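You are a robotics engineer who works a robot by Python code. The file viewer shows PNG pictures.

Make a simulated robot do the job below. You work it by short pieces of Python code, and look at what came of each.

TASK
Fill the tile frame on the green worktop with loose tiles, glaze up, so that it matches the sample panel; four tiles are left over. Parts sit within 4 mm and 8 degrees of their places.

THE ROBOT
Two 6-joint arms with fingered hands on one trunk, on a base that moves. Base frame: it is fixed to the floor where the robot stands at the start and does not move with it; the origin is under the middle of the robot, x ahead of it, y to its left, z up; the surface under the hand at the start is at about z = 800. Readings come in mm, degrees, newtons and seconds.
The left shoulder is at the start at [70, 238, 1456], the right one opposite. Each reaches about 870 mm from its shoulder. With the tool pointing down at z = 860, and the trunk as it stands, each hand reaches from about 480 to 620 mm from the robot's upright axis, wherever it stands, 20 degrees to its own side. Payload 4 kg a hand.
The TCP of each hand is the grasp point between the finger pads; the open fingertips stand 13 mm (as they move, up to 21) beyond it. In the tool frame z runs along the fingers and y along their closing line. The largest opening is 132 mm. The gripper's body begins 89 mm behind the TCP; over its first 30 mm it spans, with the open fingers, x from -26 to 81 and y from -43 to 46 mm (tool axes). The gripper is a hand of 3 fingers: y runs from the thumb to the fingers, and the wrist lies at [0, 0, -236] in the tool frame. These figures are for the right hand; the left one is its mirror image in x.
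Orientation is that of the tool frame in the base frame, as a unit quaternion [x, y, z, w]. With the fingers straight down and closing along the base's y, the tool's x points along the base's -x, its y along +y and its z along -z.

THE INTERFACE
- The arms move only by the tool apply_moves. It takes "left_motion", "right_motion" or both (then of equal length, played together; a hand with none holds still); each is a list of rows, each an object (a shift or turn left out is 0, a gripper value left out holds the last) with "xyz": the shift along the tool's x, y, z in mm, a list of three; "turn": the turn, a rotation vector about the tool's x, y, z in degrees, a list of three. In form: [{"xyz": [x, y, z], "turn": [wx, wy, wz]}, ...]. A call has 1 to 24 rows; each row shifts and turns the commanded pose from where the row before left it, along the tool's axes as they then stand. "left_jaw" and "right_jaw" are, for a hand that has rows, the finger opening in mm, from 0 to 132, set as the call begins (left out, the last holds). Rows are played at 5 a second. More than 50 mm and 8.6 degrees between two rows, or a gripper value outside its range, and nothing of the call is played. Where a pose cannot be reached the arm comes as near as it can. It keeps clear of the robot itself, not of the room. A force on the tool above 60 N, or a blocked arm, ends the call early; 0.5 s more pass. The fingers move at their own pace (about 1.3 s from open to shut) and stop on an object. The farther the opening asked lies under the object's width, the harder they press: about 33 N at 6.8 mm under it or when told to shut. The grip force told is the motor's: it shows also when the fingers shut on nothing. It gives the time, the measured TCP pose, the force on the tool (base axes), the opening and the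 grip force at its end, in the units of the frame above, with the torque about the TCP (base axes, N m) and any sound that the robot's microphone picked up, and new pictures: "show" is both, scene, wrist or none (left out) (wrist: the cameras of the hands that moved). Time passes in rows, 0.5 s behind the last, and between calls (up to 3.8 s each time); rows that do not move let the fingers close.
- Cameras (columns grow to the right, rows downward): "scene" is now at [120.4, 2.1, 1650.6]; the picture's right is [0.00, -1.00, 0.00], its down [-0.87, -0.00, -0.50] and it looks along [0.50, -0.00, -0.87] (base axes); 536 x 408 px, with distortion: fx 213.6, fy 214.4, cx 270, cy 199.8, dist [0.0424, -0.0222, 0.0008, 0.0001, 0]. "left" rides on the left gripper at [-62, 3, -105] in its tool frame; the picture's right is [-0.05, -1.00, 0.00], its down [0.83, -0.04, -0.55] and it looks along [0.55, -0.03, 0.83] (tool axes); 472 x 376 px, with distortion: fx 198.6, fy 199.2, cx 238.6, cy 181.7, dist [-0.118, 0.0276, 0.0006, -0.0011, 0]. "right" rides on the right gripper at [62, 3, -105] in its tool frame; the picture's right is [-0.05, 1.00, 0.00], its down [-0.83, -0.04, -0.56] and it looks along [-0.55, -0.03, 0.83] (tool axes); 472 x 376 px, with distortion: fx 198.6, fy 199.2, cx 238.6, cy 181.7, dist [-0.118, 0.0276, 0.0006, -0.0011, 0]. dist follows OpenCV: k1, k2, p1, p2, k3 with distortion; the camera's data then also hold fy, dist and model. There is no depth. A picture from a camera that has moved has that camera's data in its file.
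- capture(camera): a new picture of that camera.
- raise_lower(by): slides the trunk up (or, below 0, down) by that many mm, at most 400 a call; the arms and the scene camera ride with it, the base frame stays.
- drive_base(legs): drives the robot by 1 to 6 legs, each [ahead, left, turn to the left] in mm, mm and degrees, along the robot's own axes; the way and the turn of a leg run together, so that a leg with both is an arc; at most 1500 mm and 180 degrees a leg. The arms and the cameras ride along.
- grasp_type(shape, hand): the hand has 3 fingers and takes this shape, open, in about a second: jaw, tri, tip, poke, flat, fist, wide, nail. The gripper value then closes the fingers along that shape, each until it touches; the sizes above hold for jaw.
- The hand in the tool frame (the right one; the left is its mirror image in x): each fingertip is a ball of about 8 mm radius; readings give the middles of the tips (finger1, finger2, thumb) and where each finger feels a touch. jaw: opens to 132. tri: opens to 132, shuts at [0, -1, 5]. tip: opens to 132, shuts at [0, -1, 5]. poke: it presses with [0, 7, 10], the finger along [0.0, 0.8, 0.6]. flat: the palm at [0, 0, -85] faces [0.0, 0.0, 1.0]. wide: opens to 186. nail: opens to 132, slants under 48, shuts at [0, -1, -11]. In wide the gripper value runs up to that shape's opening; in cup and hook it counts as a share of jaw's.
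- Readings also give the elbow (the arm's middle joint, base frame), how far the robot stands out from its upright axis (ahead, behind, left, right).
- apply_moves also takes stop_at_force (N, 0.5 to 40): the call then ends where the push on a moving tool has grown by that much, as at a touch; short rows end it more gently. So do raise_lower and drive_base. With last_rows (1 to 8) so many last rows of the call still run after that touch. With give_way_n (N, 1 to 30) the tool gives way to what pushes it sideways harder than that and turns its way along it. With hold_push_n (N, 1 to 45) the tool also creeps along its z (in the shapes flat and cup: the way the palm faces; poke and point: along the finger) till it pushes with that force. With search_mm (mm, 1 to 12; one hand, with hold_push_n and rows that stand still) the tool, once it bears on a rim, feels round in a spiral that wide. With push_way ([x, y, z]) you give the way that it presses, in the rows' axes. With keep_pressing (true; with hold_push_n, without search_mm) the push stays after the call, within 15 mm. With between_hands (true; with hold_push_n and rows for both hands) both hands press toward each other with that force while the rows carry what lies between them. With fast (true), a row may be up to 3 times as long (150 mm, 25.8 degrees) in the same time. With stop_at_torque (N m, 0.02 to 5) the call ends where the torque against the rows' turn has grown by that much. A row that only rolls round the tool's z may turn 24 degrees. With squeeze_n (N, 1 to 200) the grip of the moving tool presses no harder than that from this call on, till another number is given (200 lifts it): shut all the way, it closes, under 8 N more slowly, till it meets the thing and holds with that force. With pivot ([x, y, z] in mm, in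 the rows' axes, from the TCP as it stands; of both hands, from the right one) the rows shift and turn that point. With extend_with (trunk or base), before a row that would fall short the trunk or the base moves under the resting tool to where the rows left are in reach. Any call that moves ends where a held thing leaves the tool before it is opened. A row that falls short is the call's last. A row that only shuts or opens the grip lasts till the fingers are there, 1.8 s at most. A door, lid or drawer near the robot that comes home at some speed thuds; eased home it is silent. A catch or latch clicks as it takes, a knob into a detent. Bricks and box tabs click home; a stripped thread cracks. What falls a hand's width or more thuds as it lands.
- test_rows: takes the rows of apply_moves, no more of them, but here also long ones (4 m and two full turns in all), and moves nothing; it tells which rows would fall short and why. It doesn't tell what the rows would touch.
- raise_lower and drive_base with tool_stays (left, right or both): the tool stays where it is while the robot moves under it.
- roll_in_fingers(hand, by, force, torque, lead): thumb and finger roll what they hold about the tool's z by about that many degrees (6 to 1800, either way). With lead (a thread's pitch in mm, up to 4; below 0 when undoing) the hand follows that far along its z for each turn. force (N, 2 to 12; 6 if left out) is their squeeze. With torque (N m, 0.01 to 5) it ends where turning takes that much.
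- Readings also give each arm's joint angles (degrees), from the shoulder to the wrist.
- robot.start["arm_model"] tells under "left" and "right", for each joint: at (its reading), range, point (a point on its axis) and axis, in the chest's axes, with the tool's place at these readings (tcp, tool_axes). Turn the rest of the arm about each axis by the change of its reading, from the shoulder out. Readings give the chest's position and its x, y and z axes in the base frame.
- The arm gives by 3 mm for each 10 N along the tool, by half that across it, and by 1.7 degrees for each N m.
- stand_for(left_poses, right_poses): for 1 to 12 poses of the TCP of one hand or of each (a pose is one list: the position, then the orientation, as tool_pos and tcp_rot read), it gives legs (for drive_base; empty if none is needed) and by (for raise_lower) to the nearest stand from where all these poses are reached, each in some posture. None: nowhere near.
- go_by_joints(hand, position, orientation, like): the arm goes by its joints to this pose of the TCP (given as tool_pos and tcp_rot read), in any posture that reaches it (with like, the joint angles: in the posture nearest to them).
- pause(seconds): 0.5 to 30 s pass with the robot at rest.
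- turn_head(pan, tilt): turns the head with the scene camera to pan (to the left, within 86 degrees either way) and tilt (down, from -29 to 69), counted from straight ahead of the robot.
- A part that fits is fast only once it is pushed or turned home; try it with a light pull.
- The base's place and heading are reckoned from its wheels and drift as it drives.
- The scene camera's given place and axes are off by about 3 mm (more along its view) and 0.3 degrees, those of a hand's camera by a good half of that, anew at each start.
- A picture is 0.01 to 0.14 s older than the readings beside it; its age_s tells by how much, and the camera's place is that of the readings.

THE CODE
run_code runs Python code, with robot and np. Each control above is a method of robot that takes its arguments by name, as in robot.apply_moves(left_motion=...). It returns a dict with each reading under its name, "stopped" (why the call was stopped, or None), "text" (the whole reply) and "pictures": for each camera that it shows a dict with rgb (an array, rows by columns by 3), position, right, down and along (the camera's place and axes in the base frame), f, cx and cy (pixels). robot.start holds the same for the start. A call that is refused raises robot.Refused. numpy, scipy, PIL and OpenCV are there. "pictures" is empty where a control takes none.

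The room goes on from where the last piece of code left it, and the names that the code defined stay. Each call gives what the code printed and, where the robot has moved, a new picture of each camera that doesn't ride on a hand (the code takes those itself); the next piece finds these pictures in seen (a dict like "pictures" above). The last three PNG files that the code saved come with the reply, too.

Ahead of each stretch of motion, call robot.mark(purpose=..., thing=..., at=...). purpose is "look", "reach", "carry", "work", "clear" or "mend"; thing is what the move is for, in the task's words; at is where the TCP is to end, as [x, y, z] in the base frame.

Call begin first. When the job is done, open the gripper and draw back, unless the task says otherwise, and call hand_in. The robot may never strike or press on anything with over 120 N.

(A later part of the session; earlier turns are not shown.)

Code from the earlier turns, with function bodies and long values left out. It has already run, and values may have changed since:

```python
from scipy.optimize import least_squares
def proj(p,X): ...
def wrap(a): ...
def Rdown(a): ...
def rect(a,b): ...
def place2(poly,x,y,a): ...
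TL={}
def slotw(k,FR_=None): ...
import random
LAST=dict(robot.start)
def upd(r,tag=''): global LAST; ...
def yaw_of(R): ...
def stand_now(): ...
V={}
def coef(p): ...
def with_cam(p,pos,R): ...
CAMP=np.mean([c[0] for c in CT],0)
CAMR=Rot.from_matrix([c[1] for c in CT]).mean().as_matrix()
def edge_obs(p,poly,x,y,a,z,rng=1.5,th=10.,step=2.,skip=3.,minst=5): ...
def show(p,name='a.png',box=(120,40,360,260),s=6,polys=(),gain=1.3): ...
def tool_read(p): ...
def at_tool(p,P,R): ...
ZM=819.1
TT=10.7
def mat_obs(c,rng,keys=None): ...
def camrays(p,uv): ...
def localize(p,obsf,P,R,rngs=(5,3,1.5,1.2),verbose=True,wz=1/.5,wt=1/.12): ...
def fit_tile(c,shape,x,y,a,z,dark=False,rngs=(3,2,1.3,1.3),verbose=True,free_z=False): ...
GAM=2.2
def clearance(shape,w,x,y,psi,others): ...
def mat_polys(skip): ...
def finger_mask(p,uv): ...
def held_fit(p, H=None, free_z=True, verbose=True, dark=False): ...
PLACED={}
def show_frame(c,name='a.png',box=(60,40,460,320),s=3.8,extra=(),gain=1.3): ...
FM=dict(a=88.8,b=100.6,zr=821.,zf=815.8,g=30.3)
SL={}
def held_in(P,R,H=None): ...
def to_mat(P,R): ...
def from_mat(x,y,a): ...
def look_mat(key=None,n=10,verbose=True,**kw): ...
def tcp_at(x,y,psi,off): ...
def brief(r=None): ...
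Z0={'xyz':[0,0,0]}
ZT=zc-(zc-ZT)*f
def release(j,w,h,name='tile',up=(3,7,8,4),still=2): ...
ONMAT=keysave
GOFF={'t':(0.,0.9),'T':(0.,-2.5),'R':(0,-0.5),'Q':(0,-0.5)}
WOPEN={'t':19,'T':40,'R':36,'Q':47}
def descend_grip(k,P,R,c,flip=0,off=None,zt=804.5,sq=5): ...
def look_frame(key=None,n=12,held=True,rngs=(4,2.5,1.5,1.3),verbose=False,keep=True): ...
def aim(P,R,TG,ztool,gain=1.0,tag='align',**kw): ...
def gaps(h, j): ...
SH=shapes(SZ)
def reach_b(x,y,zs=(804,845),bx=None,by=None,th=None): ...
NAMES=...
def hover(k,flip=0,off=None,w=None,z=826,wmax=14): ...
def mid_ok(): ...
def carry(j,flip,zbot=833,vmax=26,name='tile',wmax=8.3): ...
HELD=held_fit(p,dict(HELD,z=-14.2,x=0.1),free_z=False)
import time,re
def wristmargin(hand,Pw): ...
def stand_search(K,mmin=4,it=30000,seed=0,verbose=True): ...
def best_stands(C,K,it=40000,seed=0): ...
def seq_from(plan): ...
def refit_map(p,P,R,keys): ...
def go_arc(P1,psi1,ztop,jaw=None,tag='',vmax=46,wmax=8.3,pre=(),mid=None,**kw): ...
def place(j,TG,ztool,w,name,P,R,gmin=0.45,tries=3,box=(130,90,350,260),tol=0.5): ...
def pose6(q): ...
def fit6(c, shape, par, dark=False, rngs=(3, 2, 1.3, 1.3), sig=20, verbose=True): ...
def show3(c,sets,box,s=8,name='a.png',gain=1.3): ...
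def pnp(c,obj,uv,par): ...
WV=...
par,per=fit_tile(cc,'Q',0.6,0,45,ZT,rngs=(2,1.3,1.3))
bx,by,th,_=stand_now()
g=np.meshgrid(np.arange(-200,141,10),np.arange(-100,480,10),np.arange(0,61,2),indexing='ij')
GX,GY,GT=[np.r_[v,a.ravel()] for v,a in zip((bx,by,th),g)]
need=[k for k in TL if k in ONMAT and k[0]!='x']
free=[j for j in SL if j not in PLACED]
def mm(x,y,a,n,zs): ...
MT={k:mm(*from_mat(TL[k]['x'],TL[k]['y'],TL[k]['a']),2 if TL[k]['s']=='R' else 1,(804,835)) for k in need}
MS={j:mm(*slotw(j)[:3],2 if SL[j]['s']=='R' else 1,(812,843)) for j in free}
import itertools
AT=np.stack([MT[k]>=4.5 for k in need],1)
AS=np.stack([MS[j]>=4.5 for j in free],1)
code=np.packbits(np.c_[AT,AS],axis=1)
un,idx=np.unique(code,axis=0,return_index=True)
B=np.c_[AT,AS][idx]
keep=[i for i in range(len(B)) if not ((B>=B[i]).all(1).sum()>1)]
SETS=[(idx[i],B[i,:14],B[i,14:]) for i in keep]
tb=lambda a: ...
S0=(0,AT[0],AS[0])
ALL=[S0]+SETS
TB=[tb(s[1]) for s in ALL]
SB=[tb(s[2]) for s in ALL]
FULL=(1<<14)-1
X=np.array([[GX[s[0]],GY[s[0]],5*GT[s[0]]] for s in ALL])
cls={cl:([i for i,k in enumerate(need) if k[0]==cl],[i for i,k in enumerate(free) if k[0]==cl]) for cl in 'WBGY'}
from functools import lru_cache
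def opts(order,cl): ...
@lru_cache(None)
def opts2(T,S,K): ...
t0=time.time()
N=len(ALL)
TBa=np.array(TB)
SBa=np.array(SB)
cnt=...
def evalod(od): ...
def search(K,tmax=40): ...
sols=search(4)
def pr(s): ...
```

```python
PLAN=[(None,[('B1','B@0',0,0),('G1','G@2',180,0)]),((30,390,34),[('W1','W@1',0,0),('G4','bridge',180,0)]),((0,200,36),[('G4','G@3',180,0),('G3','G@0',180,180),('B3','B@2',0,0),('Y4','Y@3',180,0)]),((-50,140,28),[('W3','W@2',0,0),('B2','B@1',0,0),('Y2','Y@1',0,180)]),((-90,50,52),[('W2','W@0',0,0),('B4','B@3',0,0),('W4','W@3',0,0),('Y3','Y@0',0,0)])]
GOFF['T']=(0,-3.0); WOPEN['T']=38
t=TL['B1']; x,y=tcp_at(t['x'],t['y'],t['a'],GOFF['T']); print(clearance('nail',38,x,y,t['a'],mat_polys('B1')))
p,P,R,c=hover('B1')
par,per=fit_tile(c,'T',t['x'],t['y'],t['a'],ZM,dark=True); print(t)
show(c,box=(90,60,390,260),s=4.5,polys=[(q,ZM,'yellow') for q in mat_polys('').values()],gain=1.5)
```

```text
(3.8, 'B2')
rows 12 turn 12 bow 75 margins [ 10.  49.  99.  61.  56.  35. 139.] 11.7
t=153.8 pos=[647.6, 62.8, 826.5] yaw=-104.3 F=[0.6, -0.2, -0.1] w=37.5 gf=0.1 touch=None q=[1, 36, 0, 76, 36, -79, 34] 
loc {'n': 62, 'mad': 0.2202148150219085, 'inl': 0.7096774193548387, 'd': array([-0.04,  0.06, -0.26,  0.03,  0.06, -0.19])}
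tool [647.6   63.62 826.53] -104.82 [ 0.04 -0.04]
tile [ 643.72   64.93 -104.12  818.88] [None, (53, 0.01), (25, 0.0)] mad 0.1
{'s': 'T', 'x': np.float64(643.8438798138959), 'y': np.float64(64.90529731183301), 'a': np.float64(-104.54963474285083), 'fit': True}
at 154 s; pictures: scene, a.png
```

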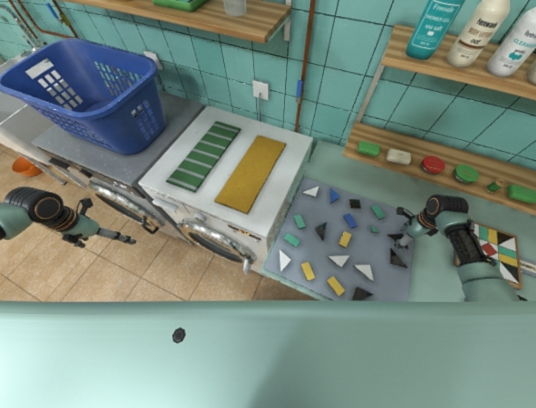

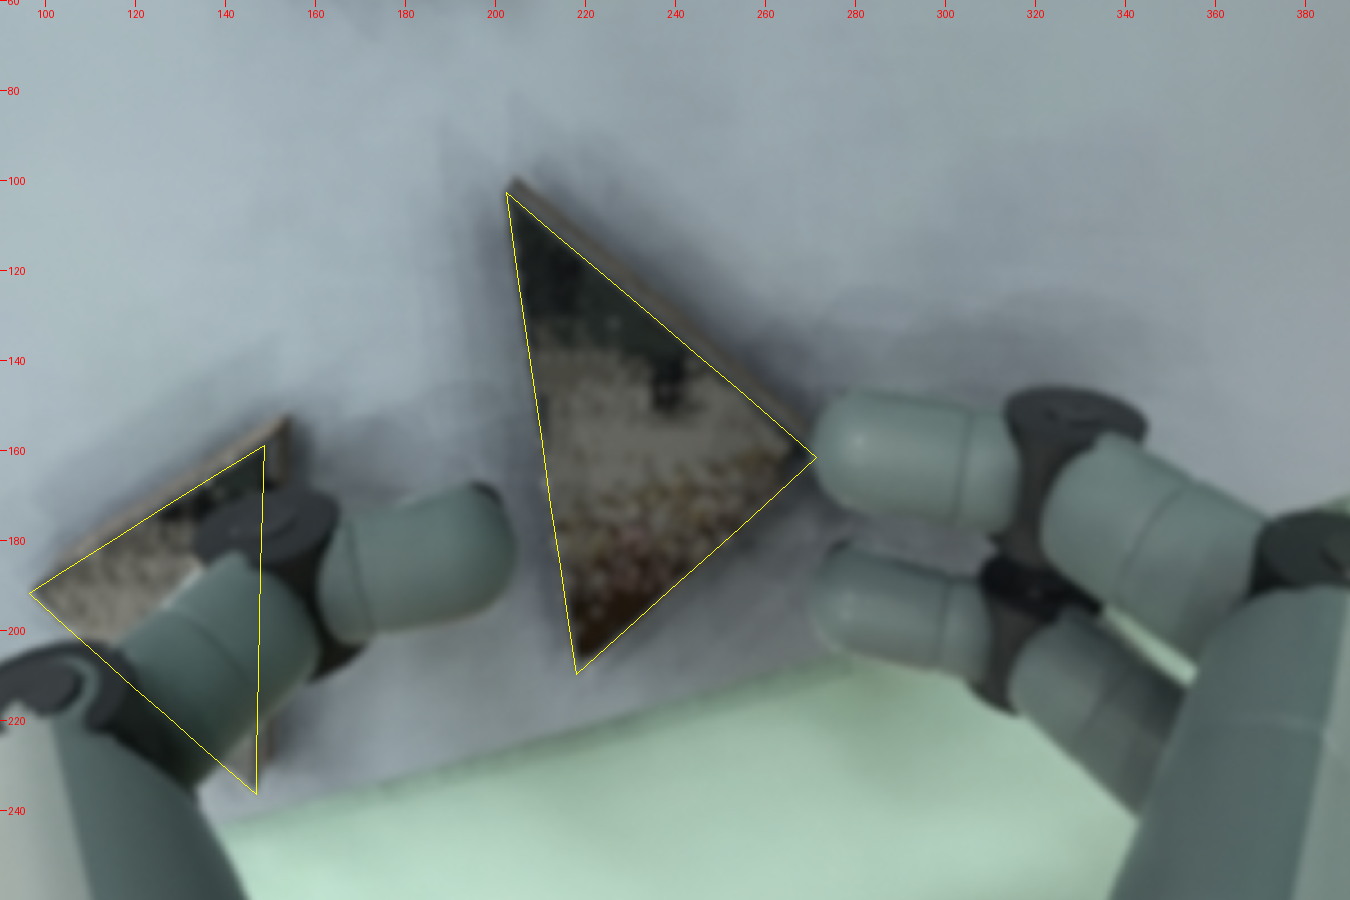

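```python
p,P,R,c,par=descend_grip('B1',P,R,c); HELD['x0']=HELD['x']; print(LAST['right_fingertips'])
show(c,box=(160,100,320,240),s=7,polys=[(place2(SH['T'],*par[:3]),ZM,'yellow'),(place2(SH['T'],*par[:3]),ZM-TT,'cyan')],gain=1.6)
```

```text
tile [ 643.72   64.93 -104.12  818.88] [None, (53, 0.01), (25, 0.0)] mad 0.1
t=155.1 pos=[646.1, 63.6, 805.7] yaw=-103.6 F=[-0.2, -0.5, 0.8] w=37.5 gf=0.1 touch=[[11.9, 22.1, -1.4], None, None] q=[2, 34, 0, 72, 34, -77, 31] 
tool [645.54  64.41 806.1 ] -104.16 [ 0.11 -0.08]
  move [ -0.98   0.57 -21.83] error [-1.08  0.21  1.4 ] -0.04
tile in tool [  0.23  -1.88 -12.79]
t=156.1 pos=[647.3, 64.4, 804.0] yaw=-103.6 F=[-0.1, -0.6, 4.0] w=30.1 gf=4.6 touch=[[9.4, 18.0, -8.1], [-7.9, 18.1, -7.7], [0.0, -20.5, -8.5]] q=[2, 33, 0, 72, 34, -76, 31] 
tool [646.17  65.24 803.42] -103.53 [ 0.11 -0.06]
tile [ 643.62   67.25 -103.56  818.88] [None, (44, -0.0), (24, 0.04)] mad 0.15
HELD {'k': 'B1', 's': 'T', 'x': 1.35, 'y': -2.92, 'z': -15.47, 'a': -0.03}
[[11.6, 21.7, -12.2], [-12.2, 22.5, -12.8], [-0.5, -24.4, -13.6]]
at 156 s; pictures: scene, a.png
```

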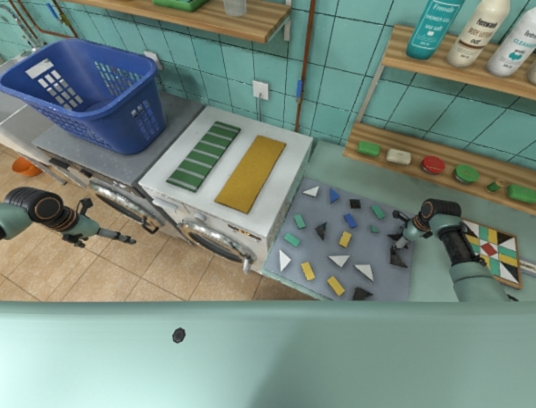

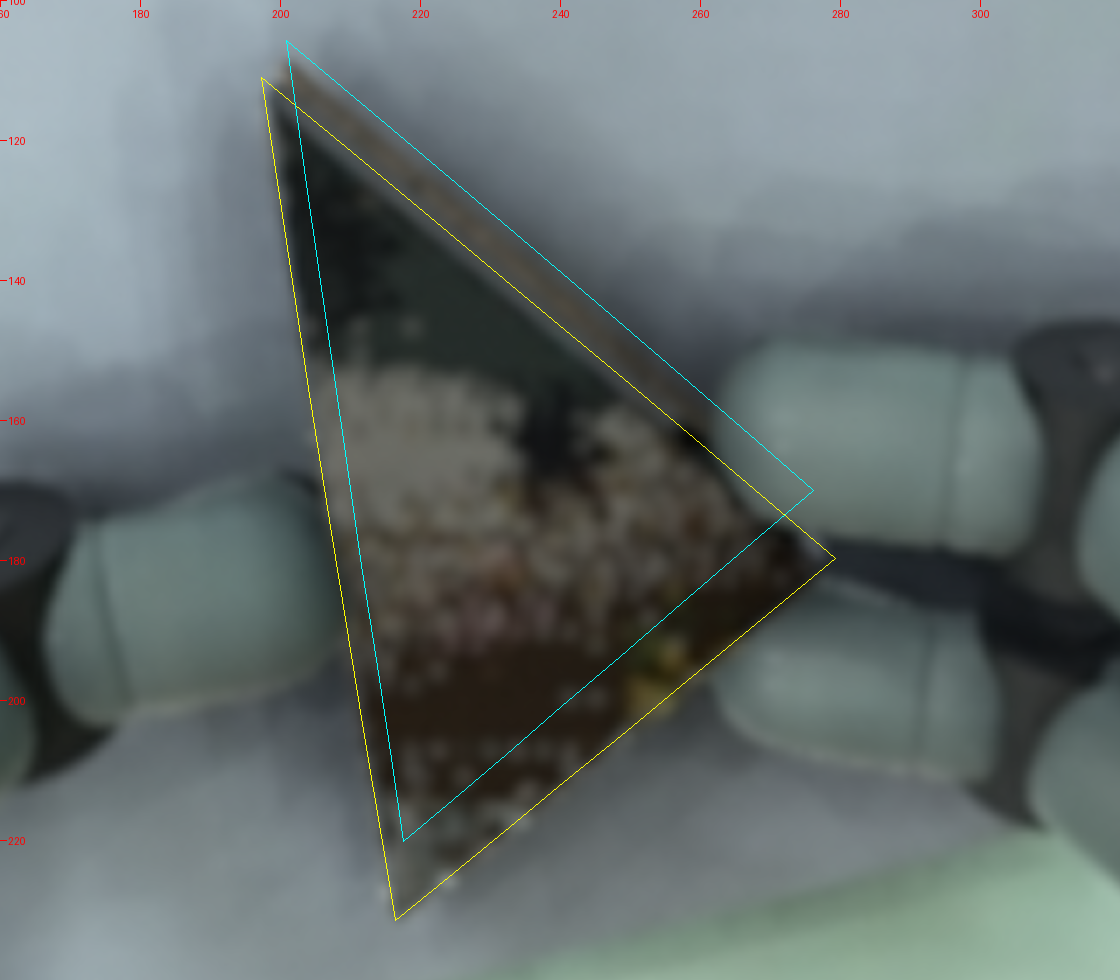

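```python
print(GAM); q=V['B1g']
H=held_fit(q,dict(HELD,x=.3,z=-14.),free_z=True,dark=False)
H2=held_fit(dict(q,wv=-np.ones(3)/1.73),dict(HELD,x=.3,z=-14.),free_z=True,dark=False)
R0=Rdown(0); c0=at_tool(q,np.zeros(3),R0); v=R0@np.array([H2['x'],H2['y'],H2['z']])
show(c0,box=(160,100,320,240),s=7,polys=[(place2(SH['T'],v[0],v[1],H2['a']),v[2],'yellow'),(place2(SH['T'],v[0],v[1],H2['a']),v[2]-TT,'cyan')],gain=1.8)
for key in ('B1h','B1d'):
    qq=V[key]; Pq,Rq,_=localize(qq,mat_obs,*to_mat(*tool_read(qq)),verbose=False); print(key,Pq.round(2),qq['tp'],end=' '); fit_tile(dict(at_tool(qq,Pq,Rq),wv=-np.ones(3)/1.73),'T',TL['B1']['x'],TL['B1']['y'],TL['B1']['a'],ZM,free_z=True)
```

```text
2.2
held [ -0.18  -3.23 -14.04   0.  ] [(20, 0.01), (43, 0.02), (26, -0.01)]
held [ -0.17  -3.24 -14.06   0.01] [(20, 0.01), (39, 0.03), (26, -0.01)]
B1h [647.63  63.47 826.8 ] [647.6  62.8 826.5] tile [ 644.     65.26 -104.08  819.74] [(32, -0.0), (52, -0.0), (25, -0.01)] mad 0.1
B1d [646.18  64.7  805.04] [646.1  63.6 805.7] tile [ 644.33   65.24 -103.57  817.68] [(26, -0.0), (40, -0.0), (25, -0.03)] mad 0.1
at 156 s; pictures: a.png
```

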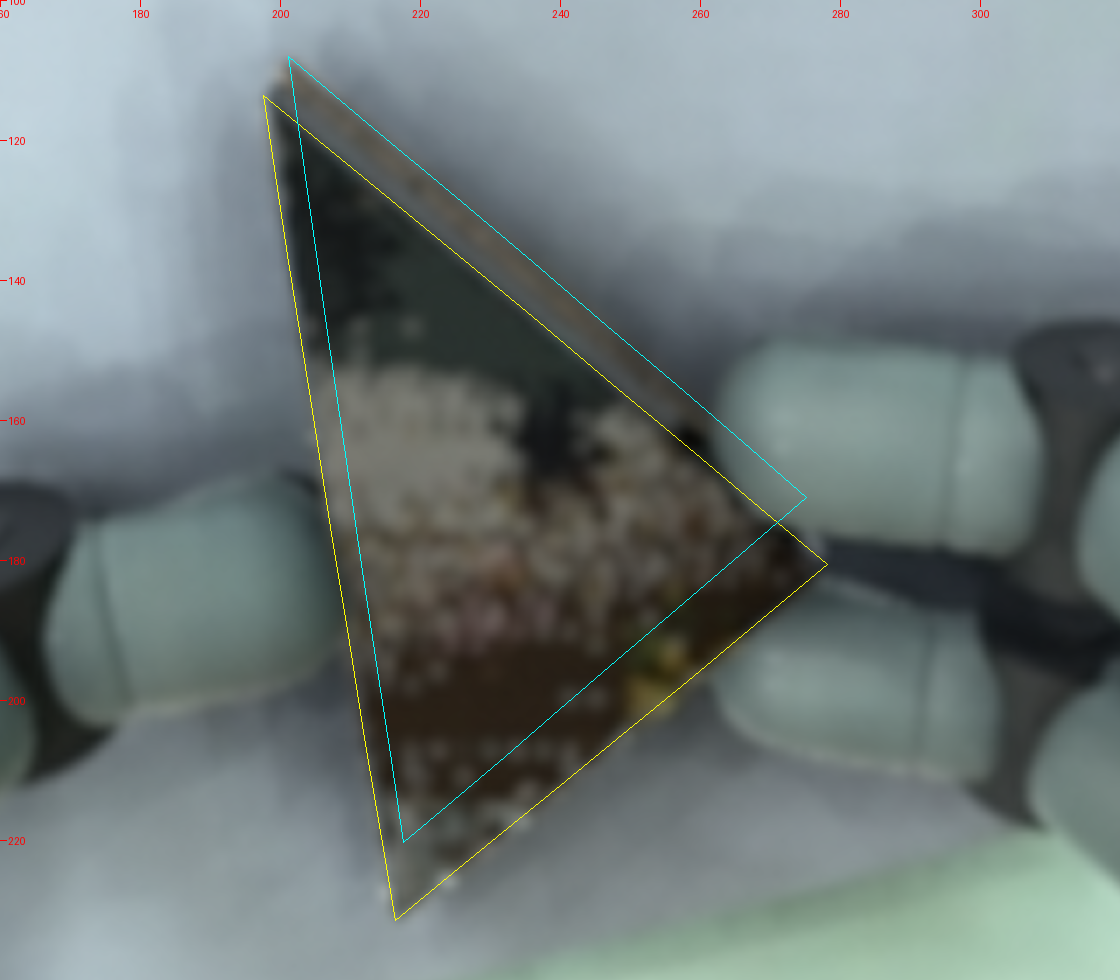

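```python
WV['B']=-np.ones(3)/1.73
def held_fit2(p,H,zsig=0.5,verbose=True,col=True):
    # 6-axis fit with priors; returns the tile's middle (x,y), top height z, yaw a, tilts
    R0=Rdown(0); v=R0@np.array([H.get('xt',H['x']),H.get('yt',H['y']),H['z']]); par=np.array([v[0],v[1],v[2],H['a'],H.get('tx',0),H.get('ty',0)]); poly=SH[H['s']]; z0=-H.get('z0',H['z']); tri_=H['s'] in 'tT'
    q_=dict(p,wv=WV[H['k'][0]] if col else None); finger_mask(p,np.zeros((1,2))); coef(p); q_=dict(p,wv=q_['wv'])
    cam=lambda q:(pose6(q).T@(R0@CAMP-q[:3]),pose6(q).T@R0@CAMR)
    for rng in (3,2,1.3,1.3):
        o=edge_obs(with_cam(q_,*cam(par)),poly,0,0,0,0,rng=rng,th=TT,step=1.,skip=2.5,minst=1.2 if H['k'][0]=='B' else 3); dr=camrays(p,o['uv'])
        wgt=np.array([min(1,12/max(1,(o['ids']==i).sum()))**.5 for i in o['ids']])
        def raw(q):
            pos,Rc=cam(q); D=dr@Rc.T; E=pos[:2]-D[:,:2]*(pos[2]/D[:,2])[:,None]; return ((E-o['pts'])*o['ns']).sum(1)*o['k']
        def res(q):
            r=raw(q); ap=(q[:3]+pose6(q)@np.r_[poly[0]*.8,0])[0]
            return np.r_[np.sign(r)*np.sqrt(np.log1p((r/max(.3,rng/6))**2))*wgt*.6,q[4]/2.5,q[5]/1.5,(q[2]-z0)/zsig,(ap-0.15)/.3*tri_]
        par=least_squares(res,par).x
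    r=raw(par); w=R0.T@par[:3]; m=R0.T@(par[:3]-TT/2*pose6(par)[:,2])
    out=dict(H,x=m[0],y=m[1],xt=w[0],yt=w[1],z=w[2],a=par[3],tx=par[4],ty=par[5])
    if verbose: print('held',np.round([m[0],m[1],w[2],par[3]],2),'tilt',par[4:].round(1),[(int((o['ids']==i).sum()),round(float(np.median(r[o['ids']==i])),2)) for i in range(len(poly)) if (o['ids']==i).any()])
    return out
def held_update(p):
    global HELD
    HELD=held_fit2(p,HELD)
HELD=held_fit2(V['B1g'],dict(H,z0=-14.1)); HELD['z0']=HELD['z']+.3
r=carry('B@0',0,zbot=832,vmax=34,wmax=12,name=NAMES['B']); print(r['stopped'])
def show_held(c,P,R,box=(130,85,350,255),s=5.5,gain=1.6,name='a.png'):
    H=HELD; Rt=R@Rdown(0).T@pose6([0,0,0,H['a'],H['tx'],H['ty']]); poly=SH[H['s']]; tp=P+R@np.array([H['xt'],H['yt'],H['z']])+np.c_[poly,np.zeros(len(poly))]@Rt.T
    a,g=FM['a'],FM['g']; z3=lambda q,z:np.c_[q,np.full(len(q),z)]
    show3(c,[(tp,'yellow'),(tp-TT*Rt[:,2],'red'),(z3(rect(2*a,2*a),FM['zr']),'magenta'),(z3(rect(2*a,2*g),FM['zf']),'cyan'),(z3(rect(2*g,2*a),FM['zf']),'cyan')]+[(z3(place2(SH[q['s']],q['x'],q['y'],q['a']),ZT),'lime') for q in PLACED.values()],box,s=s,gain=gain,name=name)
if not r['stopped']:
    p,P,R,c=look_frame('B0h',rngs=(6,3,1.5,1.3)); print(LAST['right_fingertips'])
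    h=held_in(P,R); print(gaps(h,'B@0')); show_held(c,P,R)
```

```text
held [ -0.15  -3.27 -14.04   0.01] tilt [-0.5  0. ] [(36, 0.0), (50, 0.02), (36, -0.05)]
rows 19 turn 167 bow 0 margins [12. 48. 99. 62. 66. 36. 14.] 16.9
t=160.4 pos=[497.9, -219.2, 830.7] yaw=63.3 F=[0.6, 0.4, -0.7] w=29.2 gf=5.3 touch=[[6.4, 17.2, -8.4], [-6.8, 16.7, -9.5], [-0.7, -16.8, -11.8]] q=[-56, 73, 0, 72, 101, -33, -159] 
None
held [ -0.18  -3.19 -13.96  -0.05] tilt [-0.2 -0.5] [(35, 0.0), (50, 0.09), (38, 0.0)]
tool [ 46.42  71.47 829.32] 45.04 [-0.16 -0.02] tile [ 48.85  69.35  44.99 843.28] n=154 inl=0.88 d=[-0.95 -0.78 -0.89]
[[11.5, 21.2, -11.6], [-12.0, 22.0, -10.8], [0.5, -23.9, -12.9]]
{'-x': -1.41, '+x': 4.06, '-y': 0.32, '+y': 2.34}
at 160 s; pictures: scene, a.png
```

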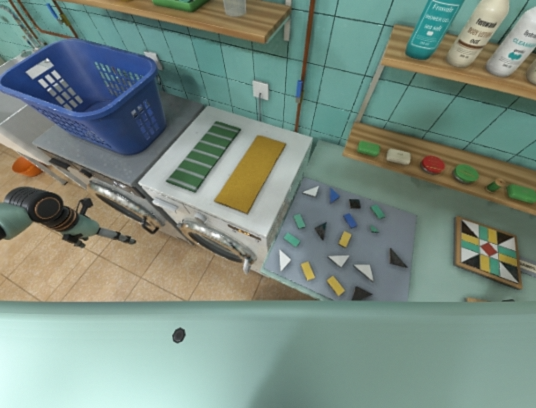

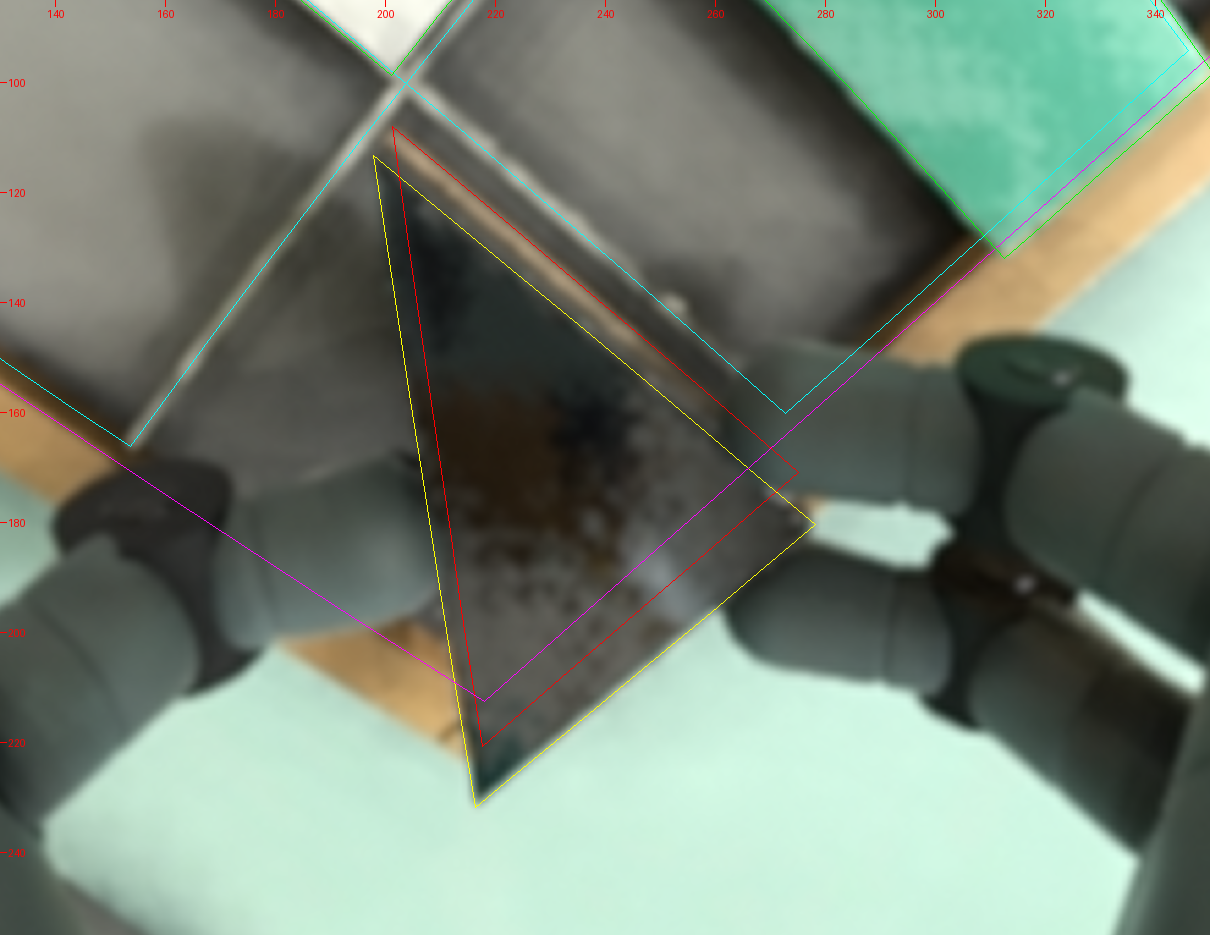

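```python
DROPS=[]
def check_tile(j,box=None):
    p,P,R,c=look_frame(j+'r',held=False,verbose=False); t=PLACED[j]; cc=dict(c,wv=WV[j[0]]); h=[t['x'],t['y'],t['a']]
    par,per=fit_tile(cc,t['s'],t['x'],t['y'],t['a'],ZT,rngs=(2,1.3,1.3))
    fit6(cc,t['s'],[par[0],par[1],ZT,par[2],0,0],rngs=(2,1.3,1.3),sig=6,verbose=True)
    t.update(x=par[0],y=par[1],a=par[2],bad=j[0] in 'BR'); p['placed'][j]=dict(t); s=SL[j]; n={'R':2,'Q':4}.get(t['s'],1)
    d=R.T@np.r_[par[:2]-h[:2],0]; DROPS.append((j,d[0],d[1],wrap(par[2]-h[2])))
    print('off slot',np.round([par[0]-s['x'],par[1]-s['y'],wrap((par[2]-s['a'])*n)/n],2),'shift in tool',np.round(DROPS[-1][1:],2),gaps(par[:3],j))
    u=proj(c,np.array([par[0],par[1],ZT])); box=box or (int(u[0]-95),max(0,int(u[1]-75)),int(u[0]+95),max(0,int(u[1]-75))+150)
    show_frame(c,box=box,s=6.5,extra=[(place2(SH[q['s']],q['x'],q['y'],q['a']),ZT,'yellow') for q in PLACED.values()],gain=1.5)
    return p,P,R,c
def place(j,TG,ztool,w,name,P,R,gmin=0.45,tries=3,tol=0.5,first=True):
    for i in range(tries):
        f=first and i==0
        p,P,R,c,h=aim(P,R,TG,ztool if f else (P[2] if abs(P[2]-ztool)<0.6 else ztool),vmax=8,early=f,nmin=3 if f else 2,gain=1 if f else .85,tag='align' if f else 'trim'); g=gaps(h,j); print(g)
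        if LAST['stopped'] or abs(LAST['right_contact_force'][2])>4: print('CHECK'); break
        if min(g.values())>=gmin and np.hypot(h[0]-TG[0],h[1]-TG[1])<tol+.25:
            show_held(c,P,R,name='b.png',s=4.5); return release(j,w,h,name=name)+(None,)
    show_held(c,P,R); return p,P,R,c,h
show_frame(c,name='c.png',box=(0,0,472,300),s=2.6,extra=[(place2(SH[q['s']],q['x'],q['y'],q['a']),ZT,'yellow') for q in PLACED.values()])
s=SL['B@0']; TG=(s['x']+.2,s['y']-.2,45)
p,P,R,c,h=place('B@0',TG,817.2,40,NAMES['B'],P,R,gmin=0.55,tries=3)
```

```text
t=161.3 pos=[500.3, -216.6, 817.9] yaw=63.0 F=[0.3, 0.6, 0.1] w=29.2 gf=5.4 touch=[[7.0, 16.8, -8.6], [-6.4, 17.0, -9.6], [-0.1, -17.0, -11.5]] q=[-49, 68, 0, 69, 94, -37, -158] 
held [ -0.21  -3.2  -13.9   -0.1 ] tilt [-0.6 -0.3] [(30, 0.01), (20, 0.05), (38, 0.0)]
tool [ 49.39  73.45 817.56] 45.09 [-0.14  0.11] tile [ 51.84  71.32  44.99 831.45] n=139 inl=0.83 d=[ 0.36 -0.7   0.51]
  move [  2.39   1.4  -12.12] error [0.58 0.58 0.36] 0.04
  off target [ 0.64  0.57 -0.01]
{'-x': 1.58, '+x': 1.07, '-y': 2.29, '+y': 0.37}
t=162.4 pos=[500.5, -215.8, 817.1] yaw=63.0 F=[0.7, 0.2, -0.4] w=29.2 gf=5.6 touch=[[7.3, 17.2, -9.2], [-7.0, 17.3, -9.3], [-0.4, -17.3, -12.5]] q=[-49, 68, 0, 69, 94, -38, -158] 
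held [ -0.2   -3.15 -13.89  -0.05] tilt [-0.6 -0.2] [(31, 0.01), (19, 0.04), (38, 0.0)]
tool [ 49.26  72.92 817.02] 45.07 [-0.11  0.05] tile [ 51.65  70.82  45.02 830.9 ] n=134 inl=0.84 d=[-0.32 -0.62  0.62]
  move [-0.51 -0.51  0.  ] error [ 0.38 -0.03 -0.54] -0.03
  off target [0.45 0.08 0.02]
{'-x': 1.4, '+x': 1.26, '-y': 1.78, '+y': 0.86}
t=164.8 pos=[500.5, -217.2, 838.4] yaw=63.0 F=[0.5, 0.3, -0.2] w=38.4 gf=0.1 touch=None q=[-62, 78, 0, 74, 108, -29, -159] 
tool [ 49.41  72.84 839.02] 45.02 [-0.16 -0.02] tile  n=162 inl=0.85 d=[0.2  0.81 0.49]
tile [ 51.28  71.15  44.19 822.58] [(47, 0.02), (11, 0.09), (52, -0.0)] mad 0.1
[ 51.16  70.96 823.01  44.22  -0.02  -0.04] [(47, 0.0), (11, -0.01), (52, -0.0)]
top [[32.6, 90.0, 823.0], [31.9, 33.7, 823.0], [89.0, 89.2, 823.0]]
bot [[32.6, 90.0, 812.3], [31.9, 33.6, 812.3], [89.0, 89.2, 812.3]]
off slot [ 0.28  0.21 -0.81] shift in tool [ 0.03  0.5  -0.83] {'-x': 0.5, '+x': 1.37, '-y': 2.39, '+y': 0.28}
at 165 s; pictures: scene, c.png, b.png, a.png
```

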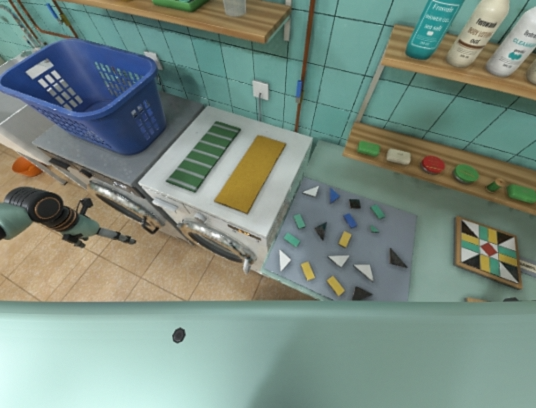

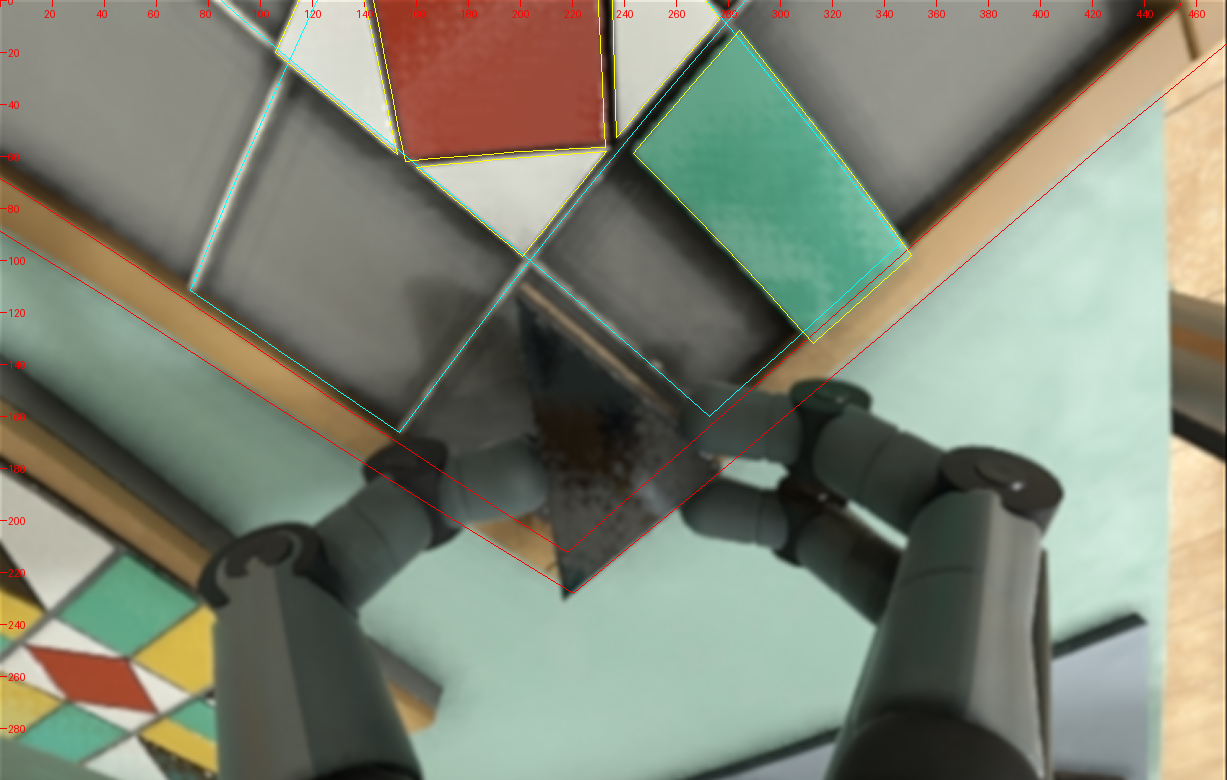

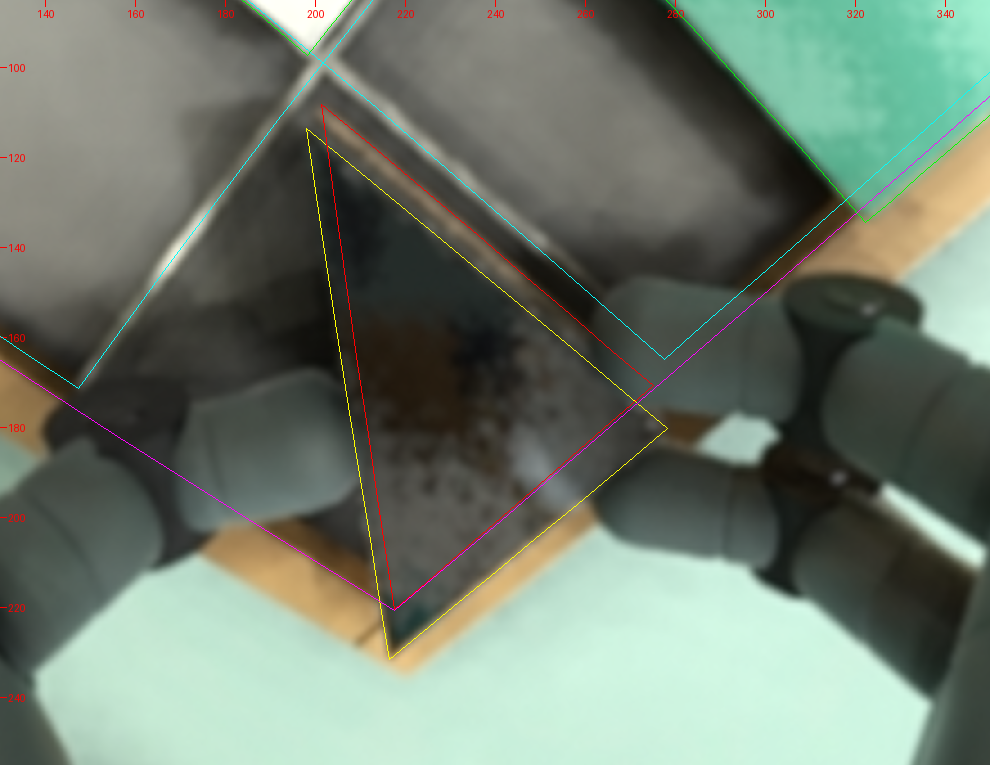

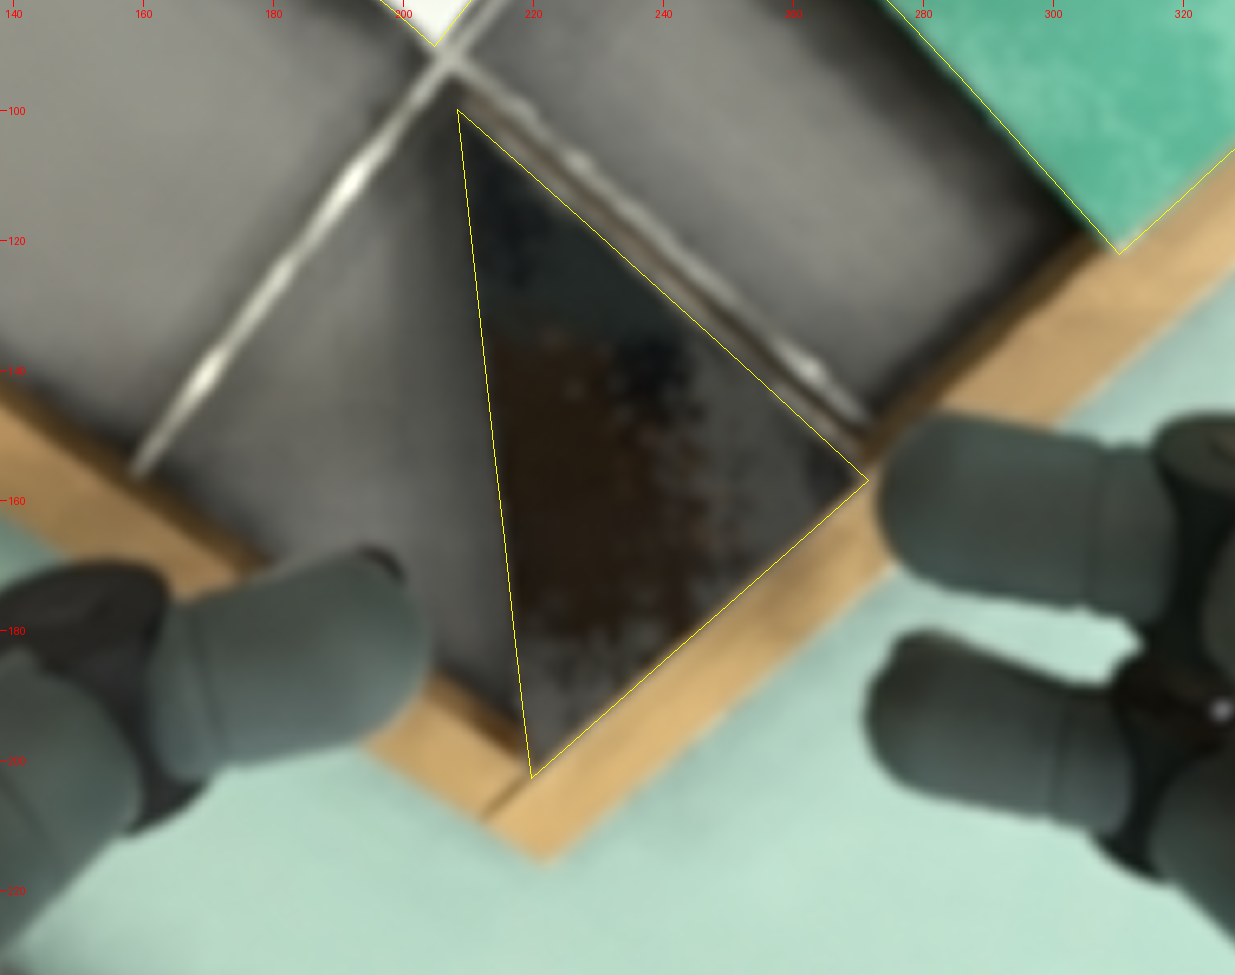

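```python
def grip(k,dz=0.0,sq=5,rows=3):
    global HELD
    t=TL[k]
    r=upd(robot.apply_moves(right_motion=[{'xyz':[0,0,float(dz)]}]+[Z0]*(rows-1),right_jaw=0,squeeze_n=sq),'close'); brief()
    ONMAT.discard(k)
    p,P,R,c=look_mat(k+'g',n=12,verbose=False); dark=k[0]=='B'
    par,per=fit_tile(c,t['s'],t['x'],t['y'],t['a'],ZM,dark=dark,rngs=(5,3,2,1.3),verbose=False); v=R.T@(np.r_[par[:2],ZM]-P); n={'R':180,'Q':90}.get(t['s'],360)
    H=dict(k=k,s=t['s'],x=v[0]-.67*(-14.2-v[2])*-1,y=v[1],z=-14.2,a=(par[2]-yaw_of(R)+n/2)%n-n/2,z0=-14.2); print('by mat',v.round(2))
    HELD=held_fit2(p,H,zsig=0.7); HELD['z0']=0.5*(HELD['z']-14.2)+0.2
    return p,P,R,c,par
def pick(k,flip=0,off=None,w=None):
    t=TL[k]; x,y=tcp_at(t['x'],t['y'],t['a']+flip,off or GOFF[t['s']]); print('clearance',clearance('nail',w or WOPEN[t['s']],x,y,t['a']+flip,mat_polys(k)))
    p,P,R,c=hover(k,flip,off=off,w=w)
    show(c,name='b.png',box=(80,40,400,260),s=2.6,polys=[(q,ZM,'yellow') for q in mat_polys('').values()])
    par,per=fit_tile(c,t['s'],t['x'],t['y'],t['a'],ZM,dark=k[0]=='B',verbose=False)
    assert np.hypot(par[0]-t['x'],par[1]-t['y'])<1.5 and abs(wrap(par[2]-t['a']))<3 and not LAST['stopped'] and max(abs(e[1]) for e in per if e)<.6,(par,per)
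    return finish_pick(k,P,R,c,flip,off)
def finish_pick(k,P,R,c,flip=0,off=None):
    p,P,R,c,par=descend_grip(k,P,R,c,flip=flip,off=off); H=HELD; R0=Rdown(0); v=R0@np.array([H['xt'],H['yt'],H['z']]); pl=place2(SH[H['s']],v[0],v[1],H['a'])
    show(at_tool(p,np.zeros(3),R0),box=(150,95,330,250),s=4.2,polys=[(pl,v[2],'yellow'),(pl,v[2]-TT,'red')])
    return p,P,R,c
p,P,R,c=pick('G1',180)
```

```text
clearance (24.5, 'xQ')
rows 16 turn -193 bow 15 margins [ 8. 35. 99. 48. 61. 33. 14.] 19.7
t=168.4 pos=[723.2, 163.2, 826.1] yaw=-130.2 F=[0.3, -0.6, -0.5] w=35.7 gf=0.1 touch=None q=[24, 21, 0, 54, 20, -80, 55] 
loc {'n': 299, 'mad': 0.1178373239564461, 'inl': 0.7759197324414716, 'd': array([ 0.87, -0.55,  0.06, -0.03,  0.22, -0.19])}
tool [722.38 164.13 825.36] -130.38 [-0.19 -0.18]
tile [721.42 162.43  49.26 818.88] [(53, -0.1), (24, 0.05), (53, -0.1), (24, 0.11)] mad 0.11
t=170.0 pos=[723.3, 160.5, 806.6] yaw=-130.7 F=[0.0, 0.4, 2.0] w=35.7 gf=0.0 touch=[[12.6, 21.3, -2.3], [-11.5, 22.3, -1.8], None] q=[26, 21, 0, 48, 19, -76, 54] 
tool [721.84 161.45 805.03] -130.75 [-0.04 -0.14]
  move [ -0.58  -2.03 -21.3 ] error [ 0.04 -0.66  0.97] -0.02
tile in tool [  0.52  -0.89 -13.86]
t=171.1 pos=[723.3, 158.6, 804.6] yaw=-130.7 F=[-0.2, -1.3, 1.1] w=25.5 gf=4.8 touch=[[13.1, 14.5, -8.3], [-11.5, 13.8, -9.3], [-0.1, -16.0, -12.8]] q=[25, 21, 0, 48, 19, -76, 54] 
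tool [721.61 159.8  804.76] -130.8 [-0.13 -0.27]
by mat [  1.77  -1.42 -14.14]
held [  1.64  -1.41 -13.82  -0.02] tilt [-0.4 -0.1] [(22, -0.1), (24, 0.01), (39, -0.1), (24, 0.0)]
at 171 s; pictures: scene, b.png, a.png
```

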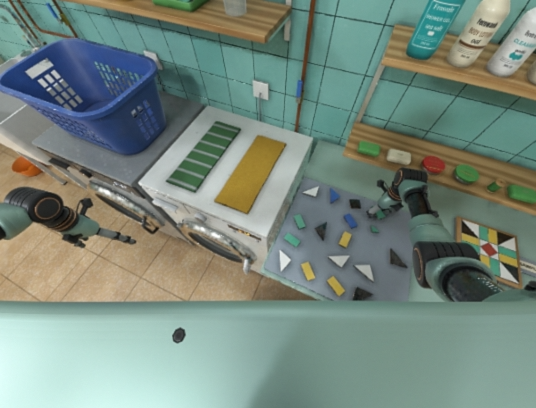

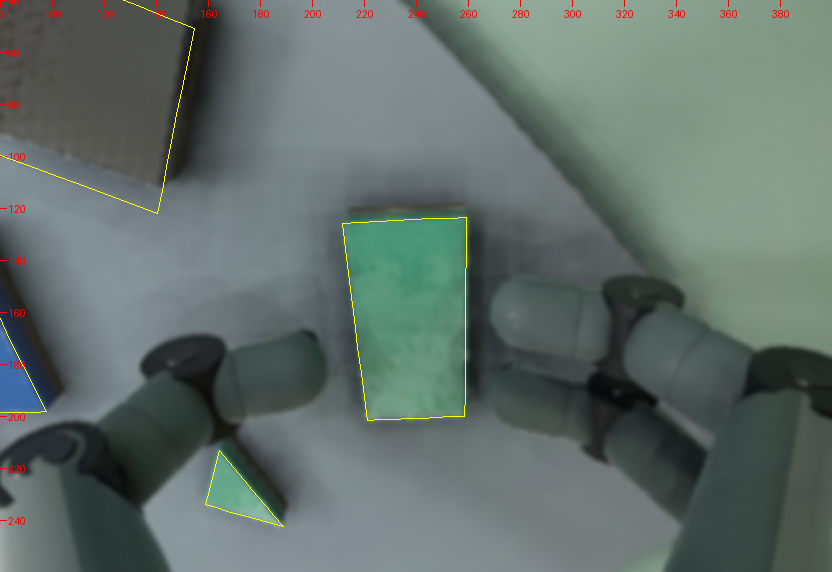

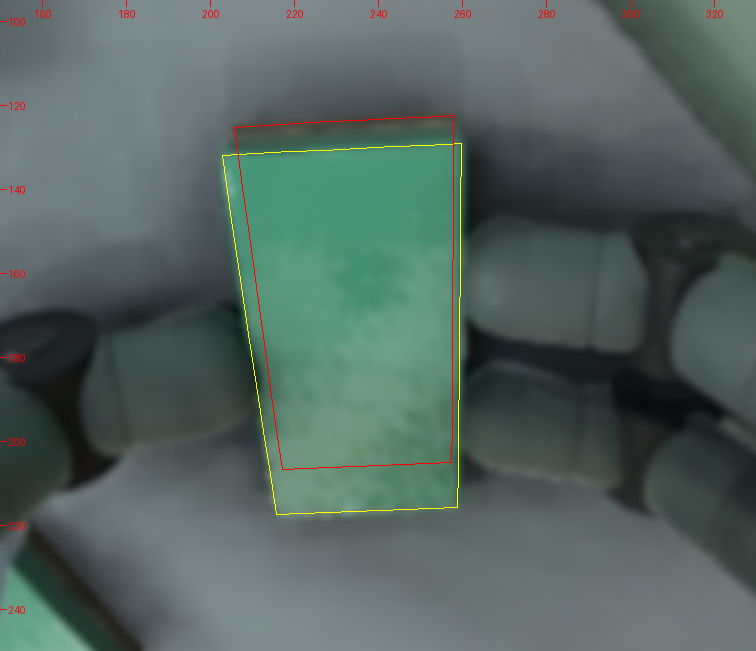

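```python
TL['xQ']['fit']=False
def go_place(j,flip,name,zbot=832,vmax=34,rngs=(6,3,1.5,1.3)):
    r=carry(j,flip,zbot=zbot,vmax=vmax,wmax=12,name=name); assert not r['stopped'],r['stopped']
    p,P,R,c=look_frame(j+'h',rngs=rngs); h=held_in(P,R); print(gaps(h,j)); return p,P,R,c
p,P,R,c=go_place('G@2',0,NAMES['G'])
for y in (-14.2,-14.55): print(gaps((-61.0,y,-179.8),'G@2'))
show_held(c,P,R)
```

```text
rows 22 turn -31 bow 15 margins [  8.  35.  99.  47.  41.  34. 101.] 8.9
t=176.1 pos=[419.1, -337.2, 828.8] yaw=-161.7 F=[0.4, 0.1, -0.9] w=24.0 gf=4.4 touch=[[12.0, 12.7, -11.2], [-11.3, 12.8, -11.0], [0.2, -16.2, -11.6]] q=[-55, 64, 0, 49, 124, -39, 28] 
held [  1.33  -1.32 -13.3   -0.21] tilt [ 0.2 -0.1] [(19, -0.19), (24, -0.02), (40, -0.19), (21, -0.0)]
tool [-64.02 -15.34 828.37] -179.83 [-0.19  0.18] tile [ -62.65  -14.06 -180.04  841.67] n=142 inl=0.87 d=[ 0.55  1.14 -0.13]
{'-x': -0.93, '+x': 2.42, '-y': 1.45, 'Y@2': 0.34}
{'-x': 0.68, '+x': 0.73, '-y': 1.22, 'Y@2': 0.6}
{'-x': 0.68, '+x': 0.73, '-y': 0.87, 'Y@2': 0.95}
at 176 s; pictures: scene, a.png
```

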